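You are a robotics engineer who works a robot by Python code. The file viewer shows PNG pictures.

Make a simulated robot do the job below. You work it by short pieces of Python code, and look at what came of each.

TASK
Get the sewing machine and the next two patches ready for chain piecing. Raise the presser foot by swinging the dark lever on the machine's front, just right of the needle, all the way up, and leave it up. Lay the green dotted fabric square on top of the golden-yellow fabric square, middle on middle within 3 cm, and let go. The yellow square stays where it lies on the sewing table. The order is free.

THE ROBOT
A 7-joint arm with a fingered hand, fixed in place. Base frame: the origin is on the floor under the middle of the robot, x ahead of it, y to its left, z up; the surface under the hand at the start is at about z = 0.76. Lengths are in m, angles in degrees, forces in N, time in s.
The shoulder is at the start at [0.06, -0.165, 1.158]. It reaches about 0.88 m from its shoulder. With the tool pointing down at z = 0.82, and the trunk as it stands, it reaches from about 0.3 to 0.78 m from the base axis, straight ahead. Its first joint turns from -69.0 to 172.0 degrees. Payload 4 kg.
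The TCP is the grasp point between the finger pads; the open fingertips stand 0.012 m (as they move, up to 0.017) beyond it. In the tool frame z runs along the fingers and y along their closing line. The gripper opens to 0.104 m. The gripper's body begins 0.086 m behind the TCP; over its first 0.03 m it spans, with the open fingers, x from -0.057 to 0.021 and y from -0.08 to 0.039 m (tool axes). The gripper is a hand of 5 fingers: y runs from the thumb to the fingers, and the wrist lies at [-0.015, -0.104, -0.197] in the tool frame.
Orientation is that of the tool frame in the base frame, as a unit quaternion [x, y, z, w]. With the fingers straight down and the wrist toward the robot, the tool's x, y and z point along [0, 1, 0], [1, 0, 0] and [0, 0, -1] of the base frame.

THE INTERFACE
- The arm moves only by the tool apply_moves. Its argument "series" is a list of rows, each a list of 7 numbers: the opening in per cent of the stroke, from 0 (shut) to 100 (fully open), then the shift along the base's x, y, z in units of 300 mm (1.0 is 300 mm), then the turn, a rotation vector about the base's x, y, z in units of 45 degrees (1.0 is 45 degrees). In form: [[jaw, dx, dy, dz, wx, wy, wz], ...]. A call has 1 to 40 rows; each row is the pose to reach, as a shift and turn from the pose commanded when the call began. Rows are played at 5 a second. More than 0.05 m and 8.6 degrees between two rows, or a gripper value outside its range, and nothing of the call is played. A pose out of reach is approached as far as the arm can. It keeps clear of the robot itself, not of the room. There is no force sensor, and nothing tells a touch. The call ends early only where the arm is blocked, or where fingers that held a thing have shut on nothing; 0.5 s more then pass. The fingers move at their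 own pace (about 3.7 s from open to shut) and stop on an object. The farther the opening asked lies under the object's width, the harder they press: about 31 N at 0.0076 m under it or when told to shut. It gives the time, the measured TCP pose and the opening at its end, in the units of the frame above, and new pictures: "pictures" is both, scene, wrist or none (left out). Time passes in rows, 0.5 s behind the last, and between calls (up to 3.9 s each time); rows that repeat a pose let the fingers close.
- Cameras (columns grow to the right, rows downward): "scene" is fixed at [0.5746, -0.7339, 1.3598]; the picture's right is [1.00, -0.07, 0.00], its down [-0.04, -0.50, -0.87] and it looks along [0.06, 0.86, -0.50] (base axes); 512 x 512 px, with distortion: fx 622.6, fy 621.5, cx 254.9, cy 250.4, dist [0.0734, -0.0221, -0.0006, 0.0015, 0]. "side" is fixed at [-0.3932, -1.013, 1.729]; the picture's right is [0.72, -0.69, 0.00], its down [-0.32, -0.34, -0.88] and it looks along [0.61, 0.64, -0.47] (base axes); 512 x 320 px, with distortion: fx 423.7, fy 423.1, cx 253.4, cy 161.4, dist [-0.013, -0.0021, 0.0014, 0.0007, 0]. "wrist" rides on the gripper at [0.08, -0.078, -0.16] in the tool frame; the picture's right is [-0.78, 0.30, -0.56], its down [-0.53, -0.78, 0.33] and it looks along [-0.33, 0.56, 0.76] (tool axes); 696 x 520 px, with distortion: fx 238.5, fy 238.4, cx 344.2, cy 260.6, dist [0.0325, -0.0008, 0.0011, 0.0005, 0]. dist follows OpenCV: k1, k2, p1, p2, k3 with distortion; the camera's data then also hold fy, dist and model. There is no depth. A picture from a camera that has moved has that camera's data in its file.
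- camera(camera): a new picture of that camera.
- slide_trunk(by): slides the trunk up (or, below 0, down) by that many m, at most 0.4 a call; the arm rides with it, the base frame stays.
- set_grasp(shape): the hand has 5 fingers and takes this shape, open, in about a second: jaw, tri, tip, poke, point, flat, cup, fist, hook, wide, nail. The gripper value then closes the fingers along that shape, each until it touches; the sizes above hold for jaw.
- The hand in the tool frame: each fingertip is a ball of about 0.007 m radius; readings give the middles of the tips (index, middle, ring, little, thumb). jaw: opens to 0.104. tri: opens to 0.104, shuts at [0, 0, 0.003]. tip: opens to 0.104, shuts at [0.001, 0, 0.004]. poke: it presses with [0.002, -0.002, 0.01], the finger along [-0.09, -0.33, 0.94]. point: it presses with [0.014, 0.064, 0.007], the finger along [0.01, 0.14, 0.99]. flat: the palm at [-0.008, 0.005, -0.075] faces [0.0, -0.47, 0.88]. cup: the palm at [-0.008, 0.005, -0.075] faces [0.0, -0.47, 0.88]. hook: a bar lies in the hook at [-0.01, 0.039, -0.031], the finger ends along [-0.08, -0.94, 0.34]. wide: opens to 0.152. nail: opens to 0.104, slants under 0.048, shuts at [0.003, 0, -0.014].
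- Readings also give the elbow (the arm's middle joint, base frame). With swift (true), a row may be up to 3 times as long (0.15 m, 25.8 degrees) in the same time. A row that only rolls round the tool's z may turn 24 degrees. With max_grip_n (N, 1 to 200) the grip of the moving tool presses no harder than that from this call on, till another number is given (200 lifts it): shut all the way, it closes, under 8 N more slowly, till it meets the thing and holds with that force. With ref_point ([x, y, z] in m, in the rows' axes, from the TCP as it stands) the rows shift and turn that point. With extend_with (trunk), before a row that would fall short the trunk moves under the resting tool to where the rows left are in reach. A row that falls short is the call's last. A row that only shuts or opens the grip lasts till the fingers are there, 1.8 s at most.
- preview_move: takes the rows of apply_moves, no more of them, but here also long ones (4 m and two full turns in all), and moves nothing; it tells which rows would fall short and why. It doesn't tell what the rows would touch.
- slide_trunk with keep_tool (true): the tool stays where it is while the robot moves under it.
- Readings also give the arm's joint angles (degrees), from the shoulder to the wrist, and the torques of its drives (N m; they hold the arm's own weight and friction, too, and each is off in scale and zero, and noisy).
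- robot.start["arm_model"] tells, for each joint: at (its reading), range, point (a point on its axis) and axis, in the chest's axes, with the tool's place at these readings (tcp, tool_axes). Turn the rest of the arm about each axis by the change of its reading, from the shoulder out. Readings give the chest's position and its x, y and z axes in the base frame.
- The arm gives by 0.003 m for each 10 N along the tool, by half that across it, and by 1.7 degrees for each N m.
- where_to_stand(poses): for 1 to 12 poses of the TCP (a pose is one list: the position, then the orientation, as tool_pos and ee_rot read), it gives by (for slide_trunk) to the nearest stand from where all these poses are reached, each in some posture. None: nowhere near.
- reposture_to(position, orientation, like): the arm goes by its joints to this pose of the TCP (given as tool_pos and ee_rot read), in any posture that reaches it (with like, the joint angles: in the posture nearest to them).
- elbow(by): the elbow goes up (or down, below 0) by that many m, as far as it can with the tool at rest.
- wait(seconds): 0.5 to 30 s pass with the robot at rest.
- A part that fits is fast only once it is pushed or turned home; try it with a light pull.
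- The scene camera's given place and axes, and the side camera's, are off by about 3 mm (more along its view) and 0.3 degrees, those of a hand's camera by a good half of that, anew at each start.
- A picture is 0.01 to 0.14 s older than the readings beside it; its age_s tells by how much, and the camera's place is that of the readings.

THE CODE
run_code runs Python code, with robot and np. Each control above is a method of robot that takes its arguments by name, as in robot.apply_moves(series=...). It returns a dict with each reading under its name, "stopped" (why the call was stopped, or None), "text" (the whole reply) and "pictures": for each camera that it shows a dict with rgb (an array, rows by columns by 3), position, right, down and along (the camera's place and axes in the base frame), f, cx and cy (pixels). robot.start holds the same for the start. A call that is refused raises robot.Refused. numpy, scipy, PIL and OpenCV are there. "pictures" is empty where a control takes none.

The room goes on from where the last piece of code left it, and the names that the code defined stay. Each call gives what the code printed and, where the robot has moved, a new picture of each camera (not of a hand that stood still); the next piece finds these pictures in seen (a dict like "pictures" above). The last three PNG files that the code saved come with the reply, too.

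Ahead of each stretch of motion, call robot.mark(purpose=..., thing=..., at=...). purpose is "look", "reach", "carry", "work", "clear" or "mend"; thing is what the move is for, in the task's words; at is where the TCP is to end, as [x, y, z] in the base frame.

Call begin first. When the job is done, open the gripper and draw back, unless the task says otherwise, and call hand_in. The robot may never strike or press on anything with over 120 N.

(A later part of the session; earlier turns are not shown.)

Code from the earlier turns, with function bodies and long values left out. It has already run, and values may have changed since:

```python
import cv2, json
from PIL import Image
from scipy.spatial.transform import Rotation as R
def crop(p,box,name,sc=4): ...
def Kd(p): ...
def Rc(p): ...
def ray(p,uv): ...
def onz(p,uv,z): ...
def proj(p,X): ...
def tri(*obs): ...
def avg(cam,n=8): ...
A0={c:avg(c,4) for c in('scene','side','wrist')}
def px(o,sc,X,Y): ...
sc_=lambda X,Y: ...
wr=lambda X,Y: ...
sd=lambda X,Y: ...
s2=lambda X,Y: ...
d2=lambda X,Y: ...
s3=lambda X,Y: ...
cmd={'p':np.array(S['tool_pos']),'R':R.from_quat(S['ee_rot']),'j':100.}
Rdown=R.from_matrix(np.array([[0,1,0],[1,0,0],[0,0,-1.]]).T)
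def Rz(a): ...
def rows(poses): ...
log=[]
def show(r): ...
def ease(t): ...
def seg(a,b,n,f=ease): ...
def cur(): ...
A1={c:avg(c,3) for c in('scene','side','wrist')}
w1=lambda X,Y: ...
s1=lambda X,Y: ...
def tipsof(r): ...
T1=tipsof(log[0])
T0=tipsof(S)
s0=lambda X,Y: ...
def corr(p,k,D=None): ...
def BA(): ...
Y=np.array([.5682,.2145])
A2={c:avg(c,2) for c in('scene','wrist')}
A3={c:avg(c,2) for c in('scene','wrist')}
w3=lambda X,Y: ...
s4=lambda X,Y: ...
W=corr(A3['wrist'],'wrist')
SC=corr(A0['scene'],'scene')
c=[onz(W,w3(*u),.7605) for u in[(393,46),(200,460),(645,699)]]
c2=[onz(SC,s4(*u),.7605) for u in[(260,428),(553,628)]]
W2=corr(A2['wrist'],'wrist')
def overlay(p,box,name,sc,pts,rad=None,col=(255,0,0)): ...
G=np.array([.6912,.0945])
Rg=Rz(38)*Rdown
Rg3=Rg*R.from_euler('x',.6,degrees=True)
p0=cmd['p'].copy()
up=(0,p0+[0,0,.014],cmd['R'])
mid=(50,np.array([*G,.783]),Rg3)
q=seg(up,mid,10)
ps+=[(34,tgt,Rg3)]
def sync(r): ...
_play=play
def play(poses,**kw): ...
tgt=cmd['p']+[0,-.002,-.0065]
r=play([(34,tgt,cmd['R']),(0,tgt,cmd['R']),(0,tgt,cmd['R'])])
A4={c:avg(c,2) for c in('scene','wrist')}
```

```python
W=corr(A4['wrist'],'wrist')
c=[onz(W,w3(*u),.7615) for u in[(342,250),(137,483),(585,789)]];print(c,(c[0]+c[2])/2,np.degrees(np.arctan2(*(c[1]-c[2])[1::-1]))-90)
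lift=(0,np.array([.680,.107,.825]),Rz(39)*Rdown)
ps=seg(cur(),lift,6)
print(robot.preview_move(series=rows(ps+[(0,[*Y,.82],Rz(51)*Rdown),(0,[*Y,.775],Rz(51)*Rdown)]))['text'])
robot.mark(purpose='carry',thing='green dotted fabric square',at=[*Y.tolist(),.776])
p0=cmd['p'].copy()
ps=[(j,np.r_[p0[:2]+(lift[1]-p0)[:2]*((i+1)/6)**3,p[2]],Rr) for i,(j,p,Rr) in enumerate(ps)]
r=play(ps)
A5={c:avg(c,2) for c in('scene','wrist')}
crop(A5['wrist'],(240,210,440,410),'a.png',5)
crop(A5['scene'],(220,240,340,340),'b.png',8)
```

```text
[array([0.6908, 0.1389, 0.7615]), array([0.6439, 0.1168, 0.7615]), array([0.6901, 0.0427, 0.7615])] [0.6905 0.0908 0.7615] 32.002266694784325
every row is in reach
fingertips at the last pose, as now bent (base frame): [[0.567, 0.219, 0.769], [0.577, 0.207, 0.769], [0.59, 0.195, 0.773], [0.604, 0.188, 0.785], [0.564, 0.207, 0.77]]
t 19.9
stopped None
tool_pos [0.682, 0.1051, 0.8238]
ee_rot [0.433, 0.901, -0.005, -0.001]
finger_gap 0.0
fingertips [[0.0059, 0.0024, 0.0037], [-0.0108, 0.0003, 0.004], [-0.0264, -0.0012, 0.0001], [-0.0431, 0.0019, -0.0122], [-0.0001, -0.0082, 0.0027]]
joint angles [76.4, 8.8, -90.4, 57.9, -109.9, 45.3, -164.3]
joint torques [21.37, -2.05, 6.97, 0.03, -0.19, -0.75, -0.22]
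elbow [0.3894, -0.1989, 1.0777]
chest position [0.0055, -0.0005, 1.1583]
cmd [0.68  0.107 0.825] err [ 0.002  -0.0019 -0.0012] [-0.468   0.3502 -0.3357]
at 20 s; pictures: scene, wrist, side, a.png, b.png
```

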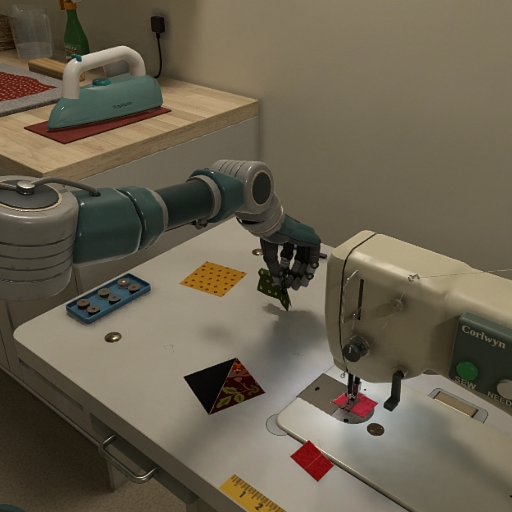

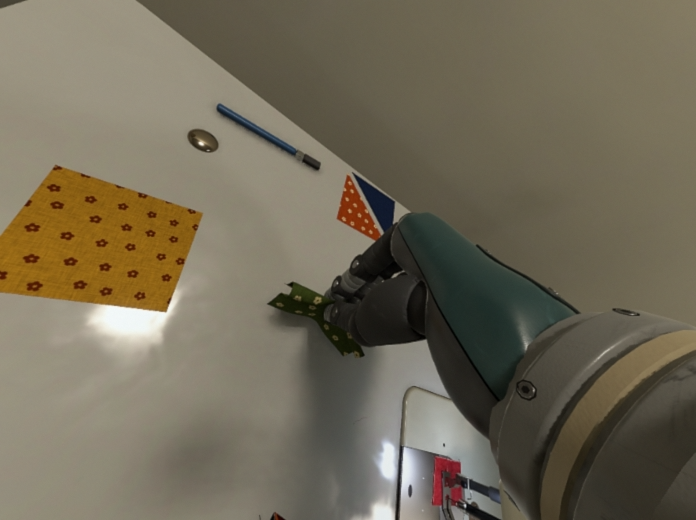

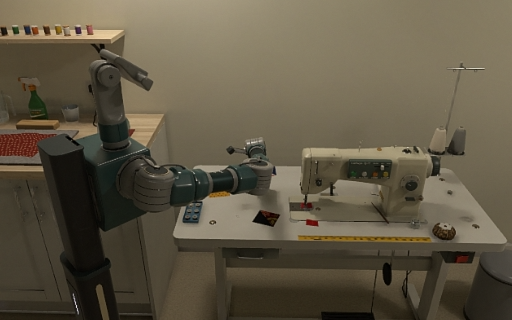

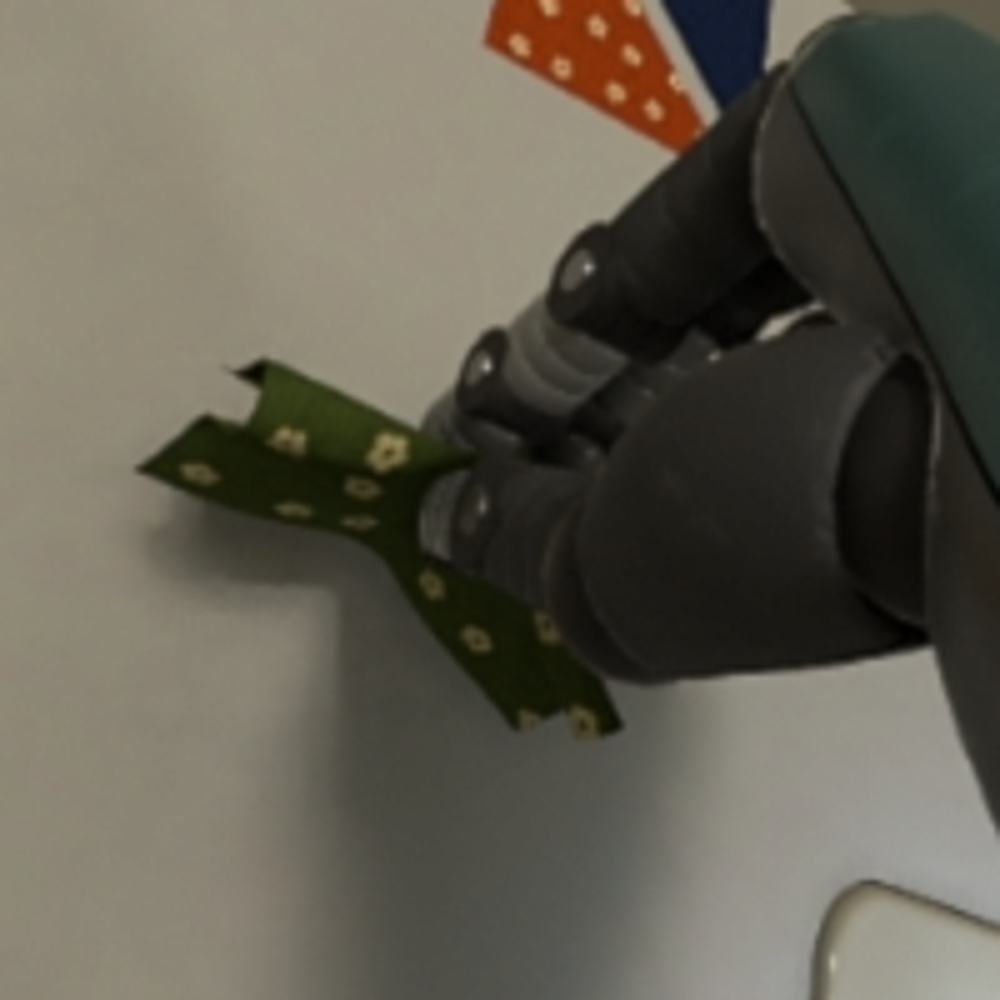

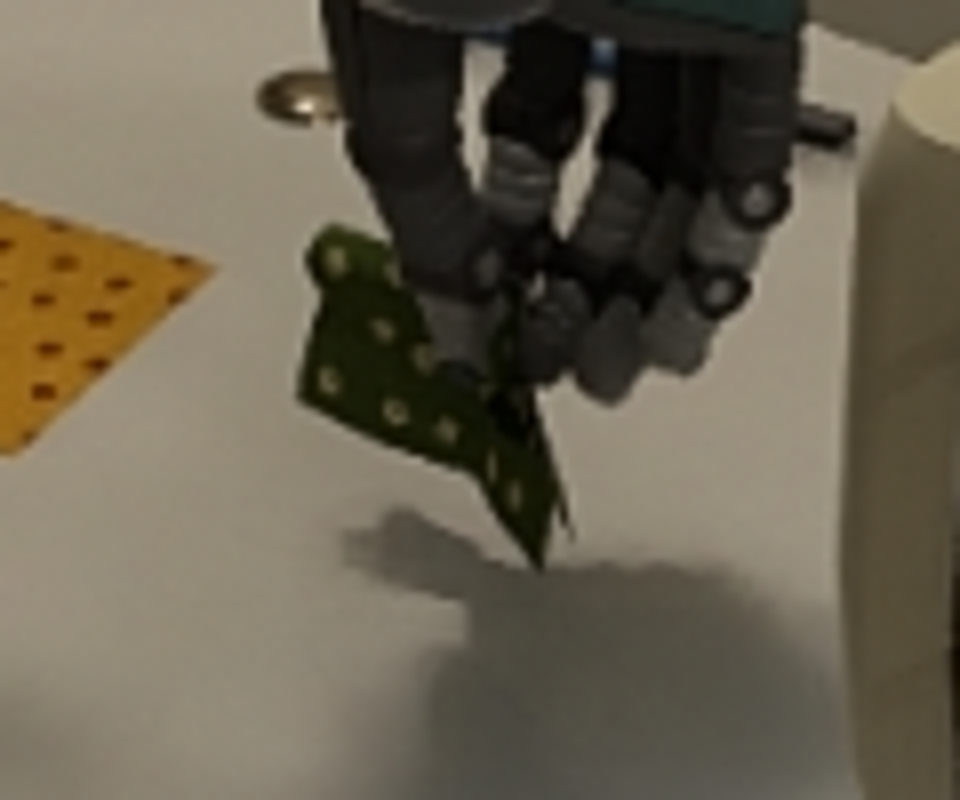

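```python
W=corr(A5['wrist'],'wrist'); s5=lambda X,Y:px((220,240),8,X,Y)
Rt=R.from_quat(r['ee_rot']);pt=np.array(r['tool_pos'])
for a,b in[((135,468),(297,400)),((517,731),(541,574)),((622,730),(573,540)),((262,365),(335,225))]:
    X,e=tri((W,w3(*a)),(SC,s5(*b)));print(X,Rt.inv().apply(X-pt),e)
Ry=Rz(60)*Rdown
over=(0,np.array([*Y,.803])+Ry.apply([.002,.004,0]),Ry)
ps=seg(cur(),over,10)
ps=[(j,np.r_[p[:2],.825+(.803-.825)*ease(max(0,(i-4)/5))+.004*np.sin(np.pi*(i+1)/10)],Rr) for i,(j,p,Rr) in enumerate(ps)]
t=robot.preview_move(series=rows(ps))['text'];print(t)
if t.startswith('every'):
    r=play(ps)
    A6={c:avg(c,2) for c in('scene','wrist')}
    crop(A6['wrist'],(240,210,440,410),'a.png',5)
    crop(A6['scene'],(155,210,275,310),'b.png',8)
```

```text
[0.6399 0.1282 0.7886] [ 0.0444 -0.0181  0.0353] [0.00011343008514023907, 0.00011343008514038647]
[0.6827 0.0587 0.7916] [-0.0366 -0.0281  0.0326] [0.0003545573600390595, 0.0003545573600390953]
[0.6902 0.0524 0.8058] [-0.0462 -0.0263  0.0184] [0.003214261386892085, 0.0032142613868917634]
[0.648  0.1326 0.8281] [ 0.0427 -0.0094 -0.0043] [4.5890801163064644e-05, 4.589080116310321e-05]
every row is in reach
fingertips at the last pose, as now bent (base frame): [[0.566, 0.223, 0.797], [0.579, 0.214, 0.797], [0.593, 0.203, 0.801], [0.608, 0.198, 0.813], [0.566, 0.211, 0.798]]
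t 22.7
stopped None
tool_pos [0.5691, 0.2184, 0.8024]
ee_rot [0.259, 0.966, -0.003, 0.0]
finger_gap 0.0
fingertips [[0.0059, 0.0024, 0.0037], [-0.0108, 0.0003, 0.004], [-0.0264, -0.0012, 0.0001], [-0.0431, 0.0019, -0.0122], [-0.0001, -0.0082, 0.0027]]
joint angles [73.7, 2.4, -93.6, 67.8, -110.1, 43.9, -169.7]
joint torques [19.72, -1.43, 6.68, 0.21, -0.17, -0.87, -0.18]
elbow [0.3848, -0.1566, 1.0613]
chest position [0.0052, 0.0, 1.1584]
cmd [0.5685 0.219  0.803 ] err [ 0.0006 -0.0006 -0.0006] [-0.332   0.089  -0.0178]
at 23 s; pictures: scene, wrist, side, a.png, b.png
```

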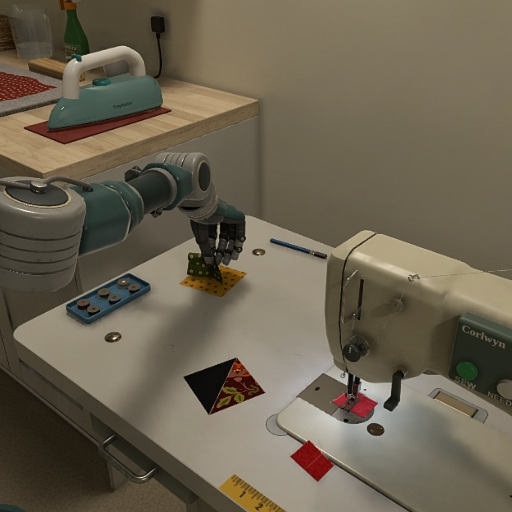

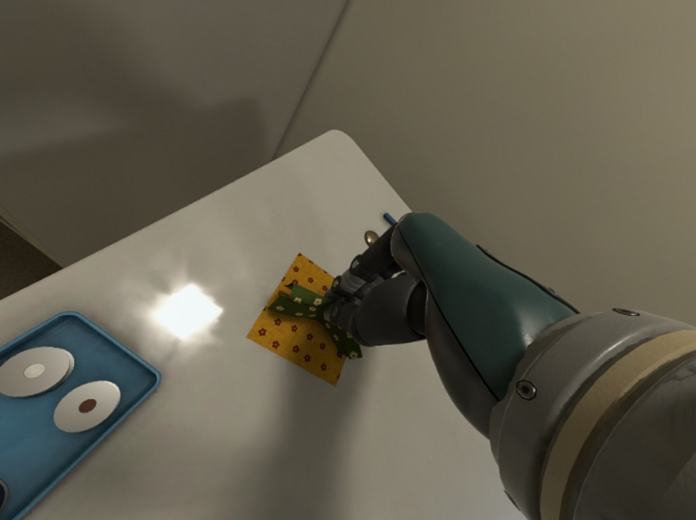

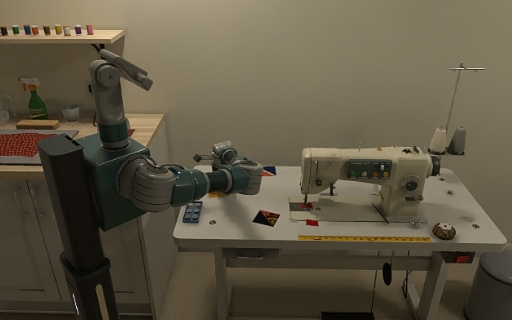

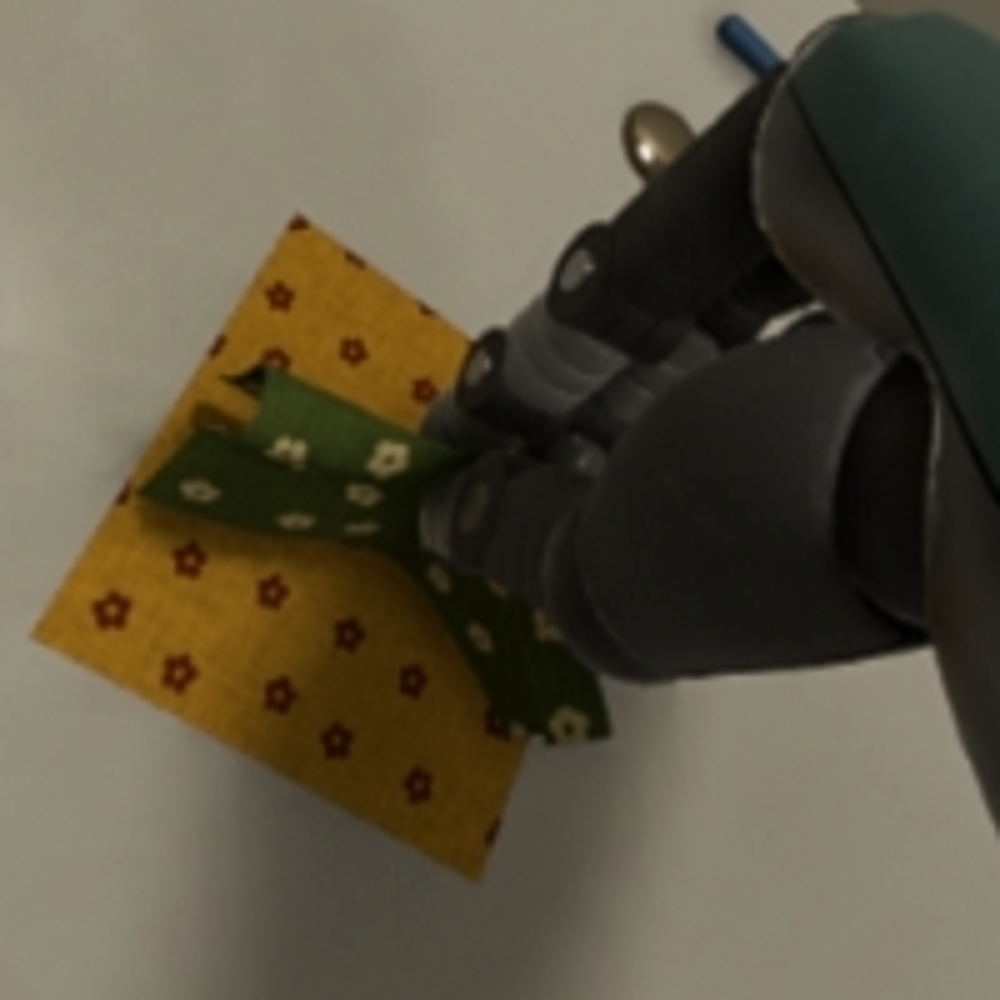

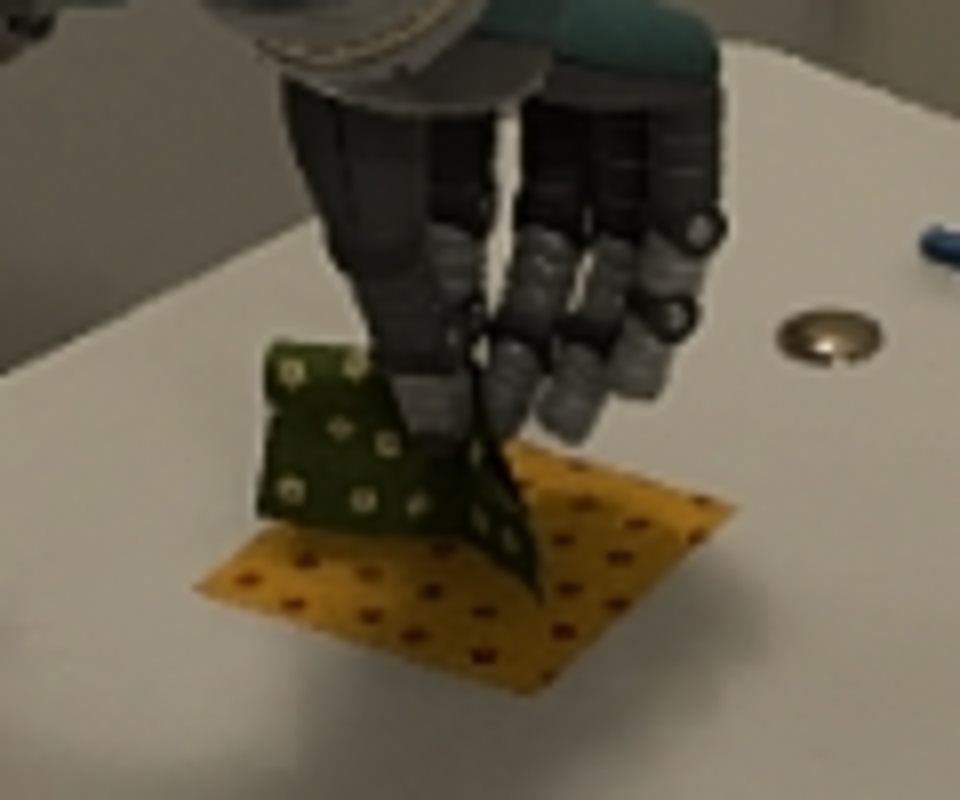

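```python
def totool(r_,X): return R.from_quat(r_['ee_rot']).inv().apply(np.array(X)-r_['tool_pos'])
def rayat(r_,p,uv,ax,vals):
    o,v=ray(p,uv);o=totool(r_,o);v=R.from_quat(r_['ee_rot']).inv().apply(v)
    return np.array([o+v*(a-o[ax])/v[ax] for a in vals])
r4,r5,r6=log[-3:]
print('finger right on table',totool(r4,onz(SC,s4(707,533),.7615)))
print('finger right hanging',rayat(r5,SC,s5(573,540),0,[-.035,-.04,-.045]))
W=corr(A6['wrist'],'wrist');s6=lambda X,Y:px((155,210),8,X,Y)
print('finger left',rayat(r6,W,w3(218,377),0,[.03,.035,.04,.045]))
for a,b in[((135,492),(257,517)),((385,552),(465,537)),((512,738),(541,605)),((266,370),(275,342))]:
    X,e=tri((W,w3(*a)),(SC,s6(*b)));print(X,totool(r6,X),e)
print([onz(W,w3(*u),.7605) for u in[(298,210),(28,636),(480,884)]])
im=A6['wrist']['rgb'].astype(float)/255
crop((255*im**.55).astype(np.uint8),(255,265,375,375),'a.png',9)
crop((255*(A6['scene']['rgb']/255.)**.55).astype(np.uint8),(178,240,248,300),'b.png',14)
```

```text
finger right on table [-0.0458 -0.0065  0.0102]
finger right hanging [[-0.035  -0.018   0.0302]
 [-0.04   -0.0234  0.0252]
 [-0.045  -0.0287  0.0201]]
finger left [[ 0.03    0.0216  0.0814]
 [ 0.035   0.0112  0.0568]
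 [ 0.04    0.0009  0.0323]
 [ 0.045  -0.0095  0.0077]]
[0.5211 0.2207 0.767 ] [ 0.0428 -0.0218  0.0354] [0.00033364058788087057, 0.0003336405878808439]
[0.5664 0.2086 0.7662] [-0.0025 -0.0096  0.0363] [0.000862751171320923, 0.0008627511713211625]
[0.5839 0.1744 0.7707] [-0.0348 -0.0306  0.0319] [0.0007827630916500926, 0.0007827630916500751]
[0.5273 0.2305 0.8067] [ 0.0422 -0.0105 -0.0043] [0.0004915786284466185, 0.0004915786284466215]
[array([0.5564, 0.2751, 0.7605]), array([0.5069, 0.2009, 0.7605]), array([0.5813, 0.1518, 0.7605])]
at 23 s; pictures: a.png, b.png
```

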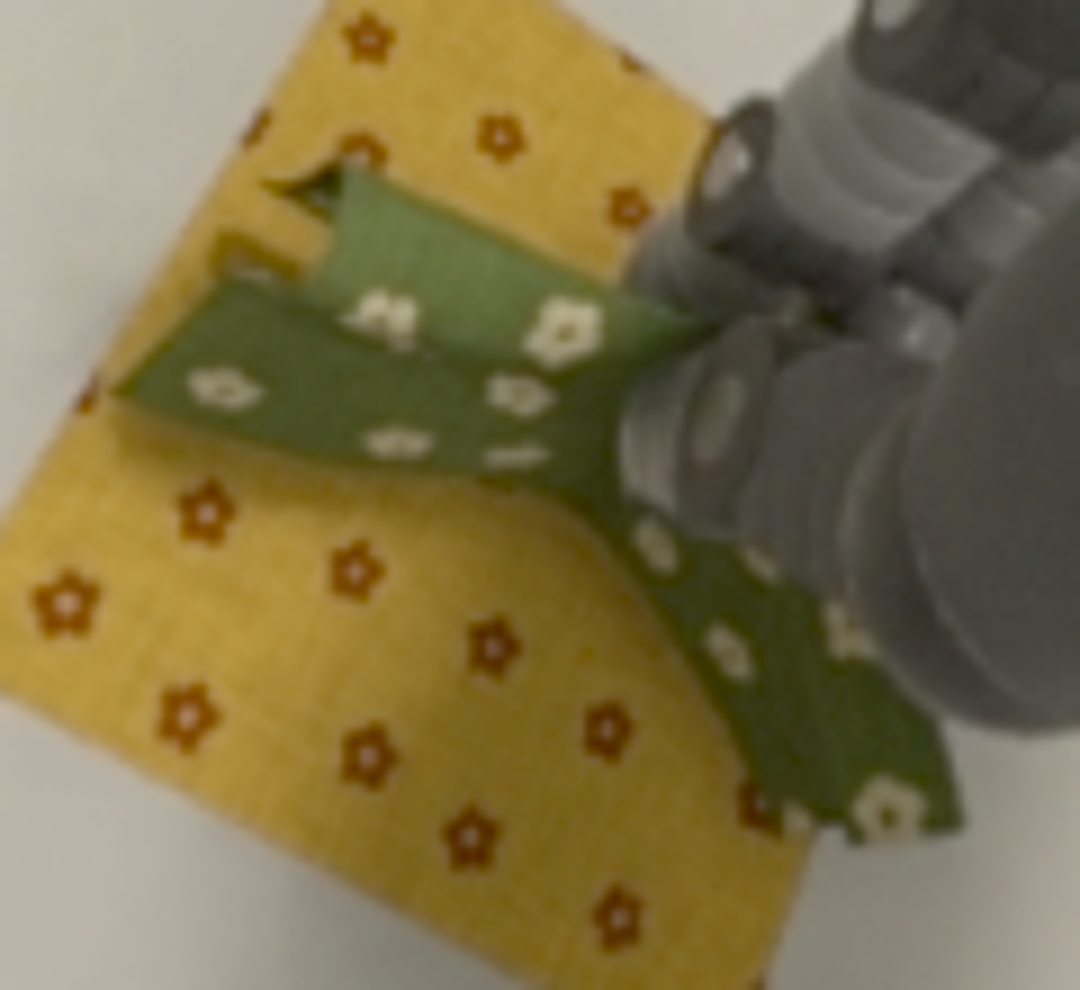

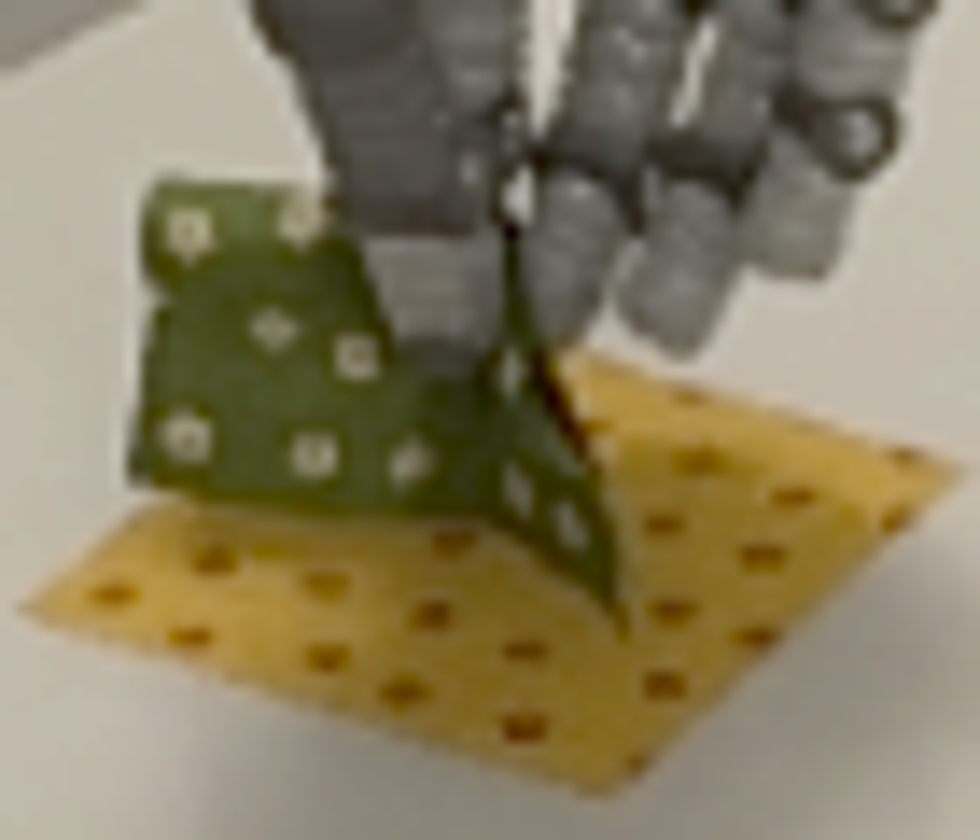

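```python
def atY(y,z,x=.002): return np.array([*Y,z])+Ry.apply([x,y,0])
path=[(.001,.800),(.001,.797),(.006,.794),(.012,.791),(.016,.788),(.015,.785),(.011,.781),(.007,.778),(.005,.776)]
robot.mark(purpose='carry',thing='green dotted fabric square',at=atY(*path[-1]).tolist())
r=play([(0,atY(*a),Ry) for a in path])
def lookY():
    global A7
    A7={c:avg(c,2) for c in('scene','wrist')}
    crop((255*(A7['wrist']['rgb']/255.)**.7).astype(np.uint8),(240,210,440,410),'a.png',5)
    crop((255*(A7['scene']['rgb']/255.)**.7).astype(np.uint8),(170,235,260,310),'b.png',11)
lookY()
```

```text
t 24.7
stopped None
tool_pos [0.5703, 0.2189, 0.7743]
ee_rot [0.259, 0.966, -0.003, 0.0]
finger_gap 0.0
fingertips [[0.0059, 0.0024, 0.0037], [-0.0108, 0.0003, 0.004], [-0.0264, -0.0012, 0.0001], [-0.0431, 0.0019, -0.0122], [-0.0001, -0.0082, 0.0027]]
joint angles [73.5, 0.9, -98.5, 64.3, -107.8, 39.0, -170.2]
joint torques [19.39, -2.37, 6.11, 0.55, -0.14, -0.83, -0.21]
elbow [0.3833, -0.1513, 1.0593]
chest position [0.0035, -0.001, 1.1583]
cmd [0.569  0.2198 0.776 ] err [ 0.0013 -0.0009 -0.0017] [-0.332   0.089  -0.0178]
at 25 s; pictures: scene, wrist, side, a.png, b.png
```

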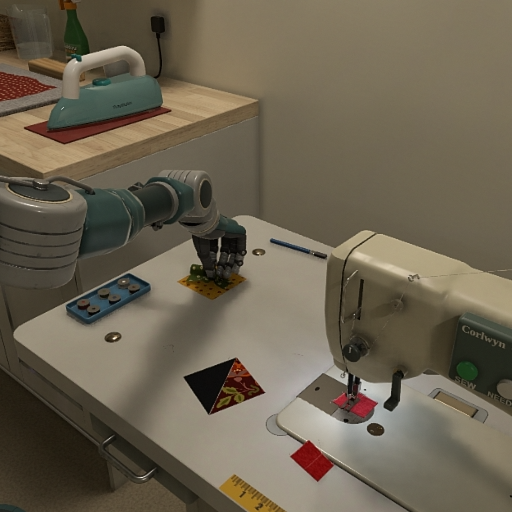

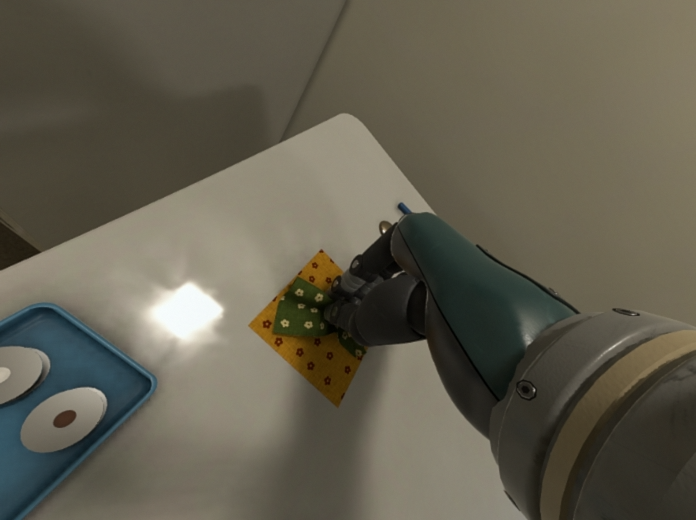

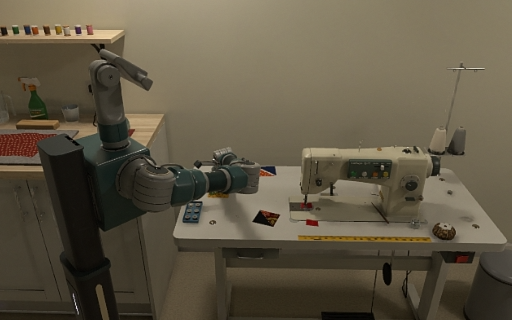

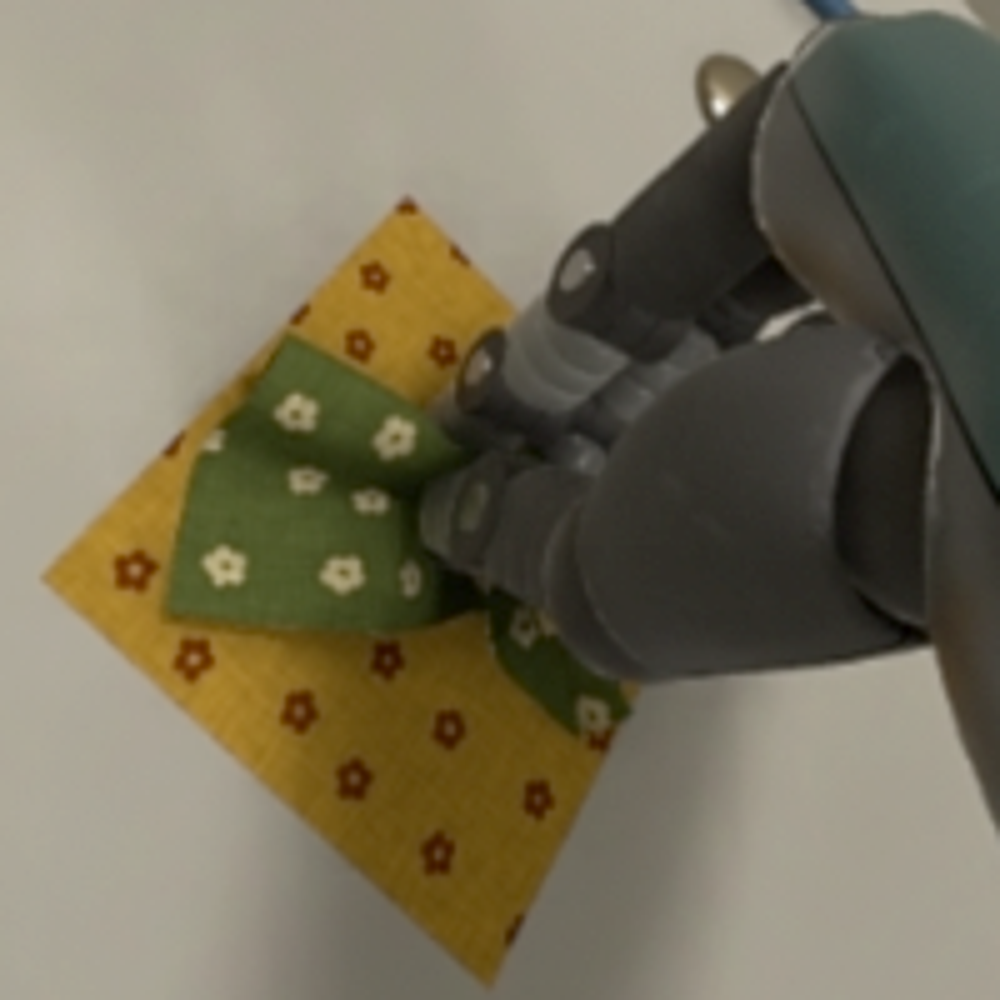

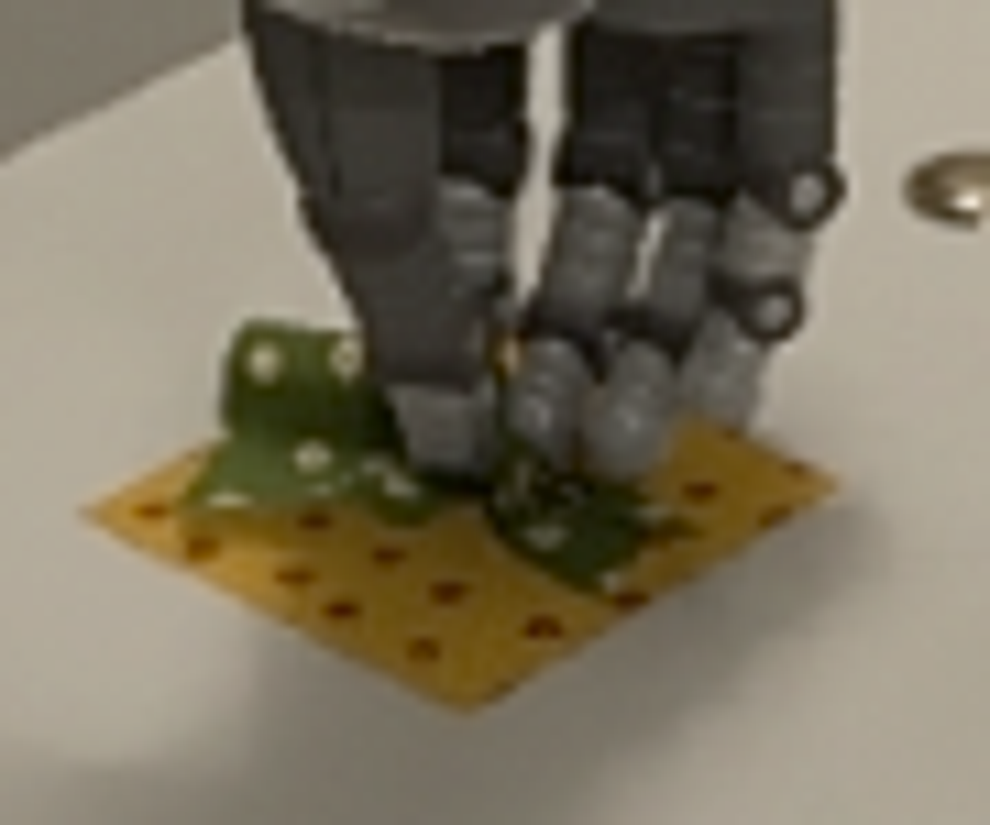

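```python
W=corr(A7['wrist'],'wrist');s7=lambda X,Y:px((170,235),11,X,Y)
c=[onz(W,w3(*u),.7605) for u in[(407,195),(40,577),(490,990)]];print(c,(c[0]+c[2])/2,np.degrees(np.arctan2(*(c[0]-c[1])[1::-1])))
c=[onz(SC,s7(*u),.7605) for u in[(838,487),(468,716),(76,513)]];print(c,(c[0]+c[2])/2)
for a,b in[((165,617),(185,497)),((580,735),(603,595)),((290,332),(245,320)),((485,608),(485,505))]:
    X,e=tri((W,w3(*a)),(SC,s7(*b)));print(X,totool(r,X),e)
print(totool(r,onz(SC,s7(700,528),.762)))
crop((255*(A7['wrist']['rgb']/255.)**.5).astype(np.uint8),(262,265,382,375),'a.png',9)
crop((255*(A7['scene']['rgb']/255.)**.5).astype(np.uint8),(182,255,242,300),'b.png',17)
```

```text
[array([0.5662, 0.2703, 0.7605]), array([0.5031, 0.2084, 0.7605]), array([0.5659, 0.1445, 0.7605])] [0.5661 0.2074 0.7605] 44.46118109648418
[array([0.626 , 0.2066, 0.7605]), array([0.565 , 0.1455, 0.7605]), array([0.5026, 0.2087, 0.7605])] [0.5643 0.2077 0.7605]
[0.5193 0.2016 0.7665] [ 0.0356 -0.0405  0.008 ] [0.0015220880291169807, 0.00152208802911702]
[0.587  0.1759 0.7619] [-0.036  -0.0288  0.0126] [0.00023126768935922067, 0.00023126768935931514]
[0.5315 0.2374 0.7793] [ 0.0429 -0.0034 -0.0051] [0.0013792178553546388, 0.0013792178553546177]
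[0.5688 0.1973 0.7661] [-0.0095 -0.0194  0.0084] [0.0002116525555223812, 0.00021165255552225203]
[-0.0408 -0.0053  0.0124]
at 25 s; pictures: a.png, b.png
```

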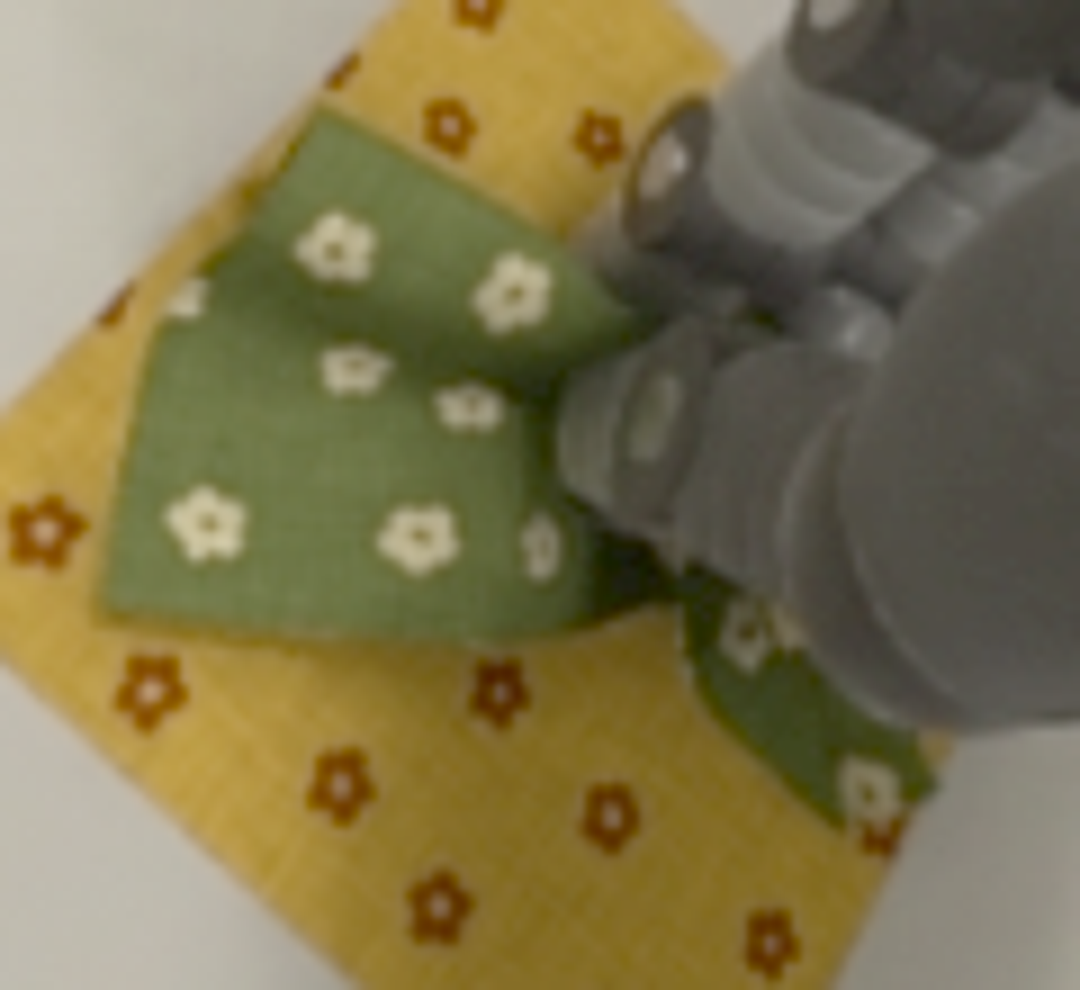

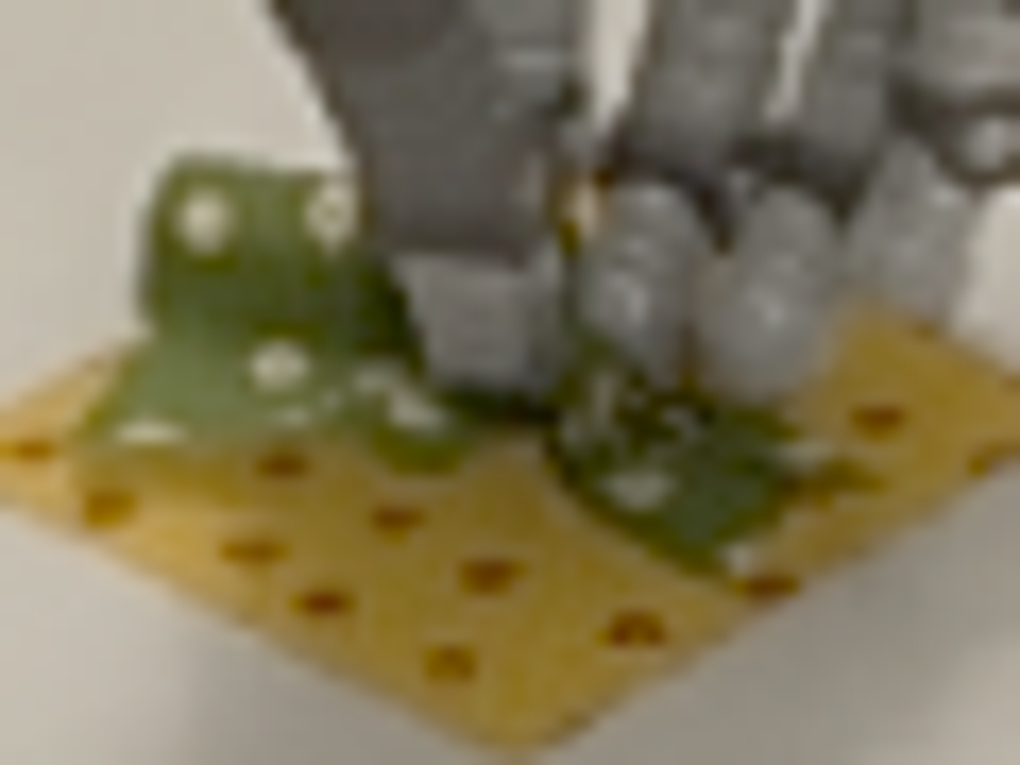

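```python
p0=cmd['p'].copy()
robot.mark(purpose='clear',thing='green dotted fabric square',at=(p0+[0,0,.03]).tolist())
ps=[(min(66,6*(i+1)),p0+[0,0,dz],Ry) for i,dz in enumerate([.002,.004,.006,.008,.010,.012,.015,.018,.022,.026,.030])]
r=play(ps); lookY()
```

```text
t 27.6
stopped None
tool_pos [0.5704, 0.2182, 0.804]
ee_rot [0.259, 0.966, -0.003, -0.001]
finger_gap 0.0659
fingertips [[0.0062, 0.0394, 0.0044], [-0.0111, 0.0411, 0.0044], [-0.0276, 0.0414, 0.0005], [-0.0431, 0.0416, -0.0124], [-0.0003, -0.0407, 0.0027]]
joint angles [76.3, 2.1, -97.4, 67.5, -106.9, 41.4, -168.8]
joint torques [19.89, -2.12, 6.98, -0.44, -0.25, -0.88, -0.19]
elbow [0.3903, -0.1566, 1.0731]
chest position [0.0035, -0.001, 1.1583]
cmd [0.569  0.2198 0.806 ] err [ 0.0014 -0.0016 -0.002 ] [-0.3024  0.1996 -0.0178]
at 28 s; pictures: scene, wrist, side, a.png, b.png
```

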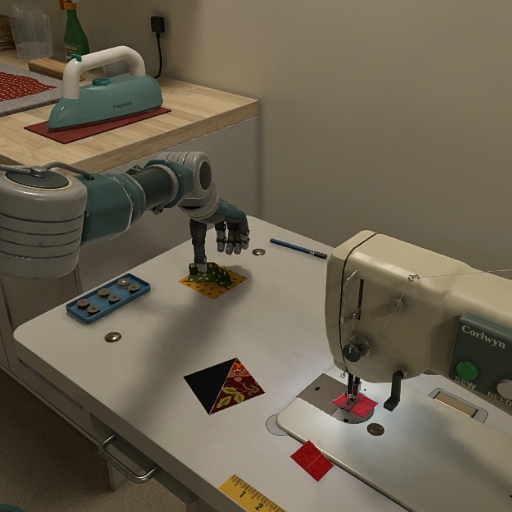

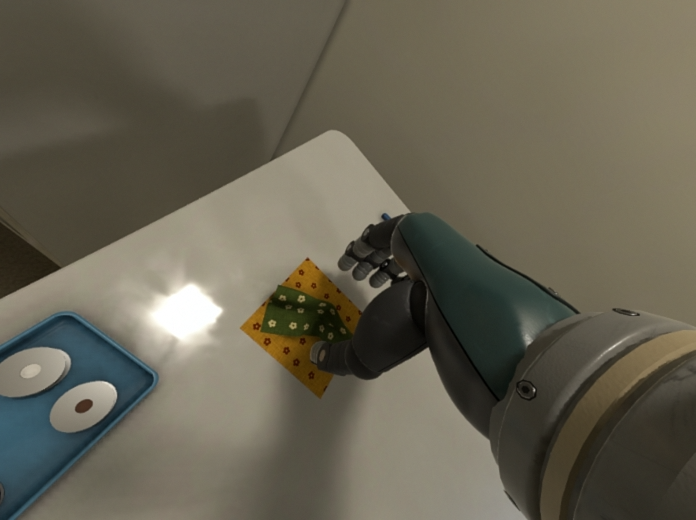

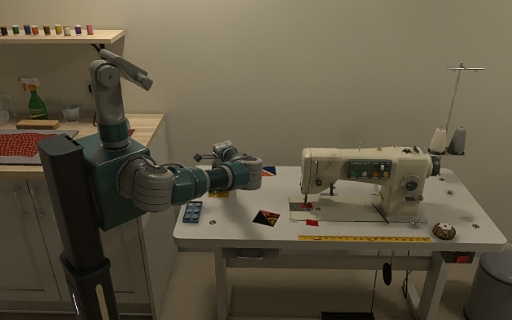

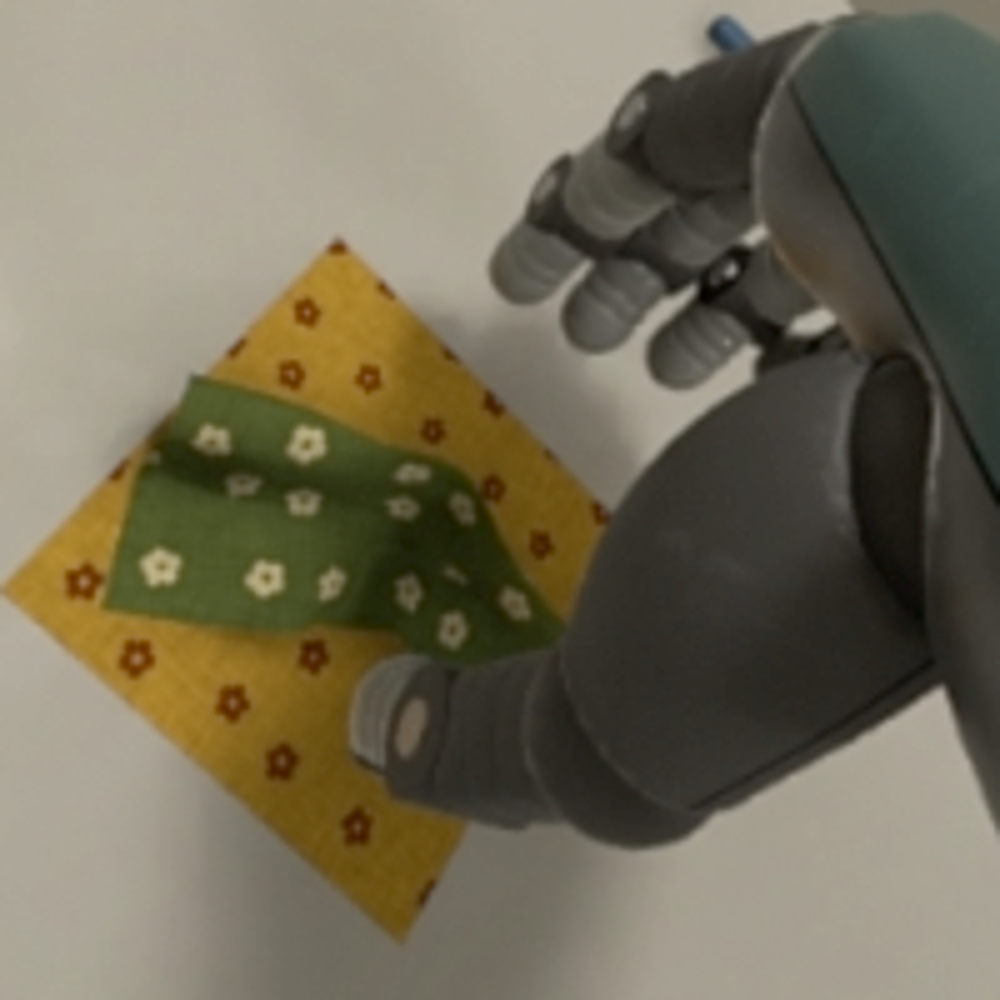

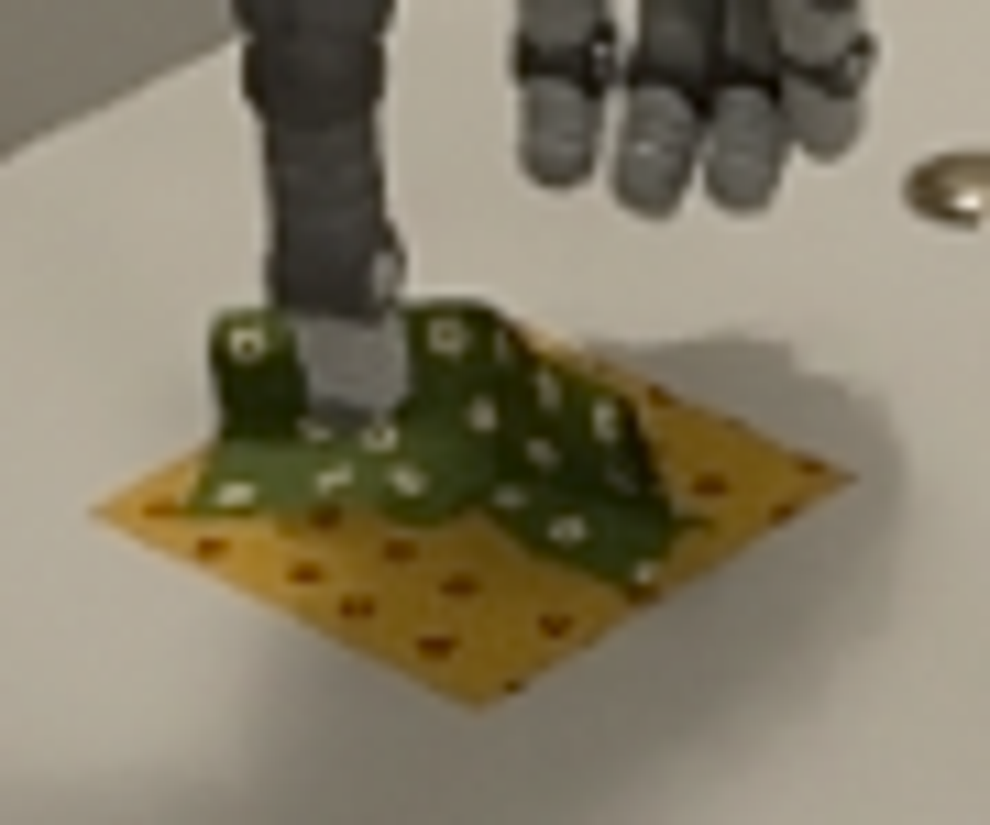

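```python
W=corr(A7['wrist'],'wrist')
Wf=[(211,438),(306,442),(243,485),(303,501),(411,472),(403,507),(461,507),(160,567),(265,577),(332,582),(409,592),(455,573),(452,629),(514,603),(103,607),(192,374)]
Sf=[(245,341),(448,338),(503,345),(483,415),(548,390),(604,417),(541,453),(315,432),(380,437),(235,493),(335,478),(405,481),(510,496),(566,528),(622,477),(645,573),(183,512),(222,312)]
for a in Wf:
    res=sorted([(tri((W,w3(*a)),(SC,s7(*b))),b) for b in Sf],key=lambda t:t[0][1][0])
    print(a,[(b,(totool(r,X)[:2]*1000).round().tolist(),round((X[2]-.7605)*1000),round(e[0]*1000,1)) for (X,e),b in res[:3] if -.003<X[2]-.7605<.04 and e[0]<.002])
# material places of the flowers, from the flat cloth
Wm=corr(A1['wrist'],'wrist');Gm=np.mean([onz(Wm,w1(*u),.7605) for u in[(386,209),(653,385),(553,724),(194,550)]],0)
for u in[(249,529),(325,564),(376,589),(454,628),(499,653),(556,700),(328,476),(371,507),(443,524),(263,433),(318,394),(381,408),(449,458),(489,482),(552,513),(555,452),(597,471),(499,414),(440,373),(376,349)]:
    print(u,((Rz(37)*Rdown).inv().apply(onz(Wm,w1(*u),.7605)-Gm)[:2]*1000).round())
c=[onz(W,w3(*u),.7605) for u in[(338,235),(-2,590),(402,945)]];print(c,(c[0]+c[2])/2,np.degrees(np.arctan2(*(c[0]-c[1])[1::-1])),totool(r,(c[0]+c[2])/2))
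N={c:avg(c,6) for c in('scene','wrist')}
crop((255*(N['wrist']['rgb']/255.)**.6).astype(np.uint8),(250,265,370,365),'a.png',9)
crop((255*(N['scene']['rgb']/255.)**.5).astype(np.uint8),(182,255,242,300),'b.png',17)
```

```text
(211, 438) [((315, 432), [34.0, -1.0], -2, 0.4), ((245, 341), [39.0, -10.0], 20, 0.7)]
(306, 442) []
(243, 485) [((315, 432), [27.0, -9.0], 5, 0.8), ((245, 341), [34.0, -18.0], 26, 1.8)]
(303, 501) [((380, 437), [16.0, -7.0], 5, 0.8)]
(411, 472) [((448, 338), [7.0, -0.0], 23, 0.9), ((541, 453), [-4.0, 11.0], -2, 1.0)]
(403, 507) [((483, 415), [0.0, -1.0], 10, 0.7), ((448, 338), [5.0, -5.0], 25, 0.9), ((541, 453), [-5.0, 5.0], 0, 1.1)]
(461, 507) [((548, 390), [-9.0, 3.0], 15, 0.1), ((503, 345), [-4.0, -1.0], 25, 0.4)]
(160, 567) [((235, 493), [33.0, -27.0], 1, 0.6)]
(265, 577) [((315, 432), [19.0, -24.0], 14, 0.0), ((335, 478), [17.0, -21.0], 5, 0.5), ((245, 341), [26.0, -30.0], 34, 1.0)]
(332, 582) [((380, 437), [9.0, -20.0], 14, 0.6), ((405, 481), [6.0, -17.0], 6, 0.9)]
(409, 592) [((510, 496), [-10.0, -11.0], 4, 0.5), ((483, 415), [-5.0, -14.0], 18, 1.7)]
(455, 573) [((448, 338), [-2.0, -16.0], 34, 0.8), ((541, 453), [-14.0, -7.0], 10, 0.8)]
(452, 629) [((483, 415), [-10.0, -20.0], 24, 0.4), ((566, 528), [-21.0, -13.0], 2, 0.8), ((448, 338), [-5.0, -23.0], 37, 1.2)]
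(514, 603) [((548, 390), [-18.0, -12.0], 27, 0.7), ((622, 477), [-28.0, -6.0], 9, 0.8), ((503, 345), [-13.0, -16.0], 36, 1.0)]
(103, 607) [((183, 512), [38.0, -35.0], 1, 0.1)]
(192, 374) [((245, 341), [46.0, -0.0], 12, 1.0)]
(249, 529) [ 37. -36.]
(325, 564) [ 20. -36.]
(376, 589) [  7. -36.]
(454, 628) [-13. -36.]
(499, 653) [-26. -36.]
(556, 700) [-43. -40.]
(328, 476) [ 27. -19.]
(371, 507) [ 16. -21.]
(443, 524) [ -2. -17.]
(263, 433) [ 44. -18.]
(318, 394) [38. -5.]
(381, 408) [23. -1.]
(449, 458) [ 3. -3.]
(489, 482) [-8. -3.]
(552, 513) [-27.  -2.]
(555, 452) [-22.  12.]
(597, 471) [-36.  13.]
(499, 414) [-4. 13.]
(440, 373) [14. 14.]
(376, 349) [30. 11.]
[array([0.5673, 0.2734, 0.7605]), array([0.5049, 0.2102, 0.7605]), array([0.5682, 0.1478, 0.7605])] [0.5677 0.2106 0.7605] 45.3641521551897 [-0.0015 -0.0076  0.0435]
at 28 s; pictures: a.png, b.png
```

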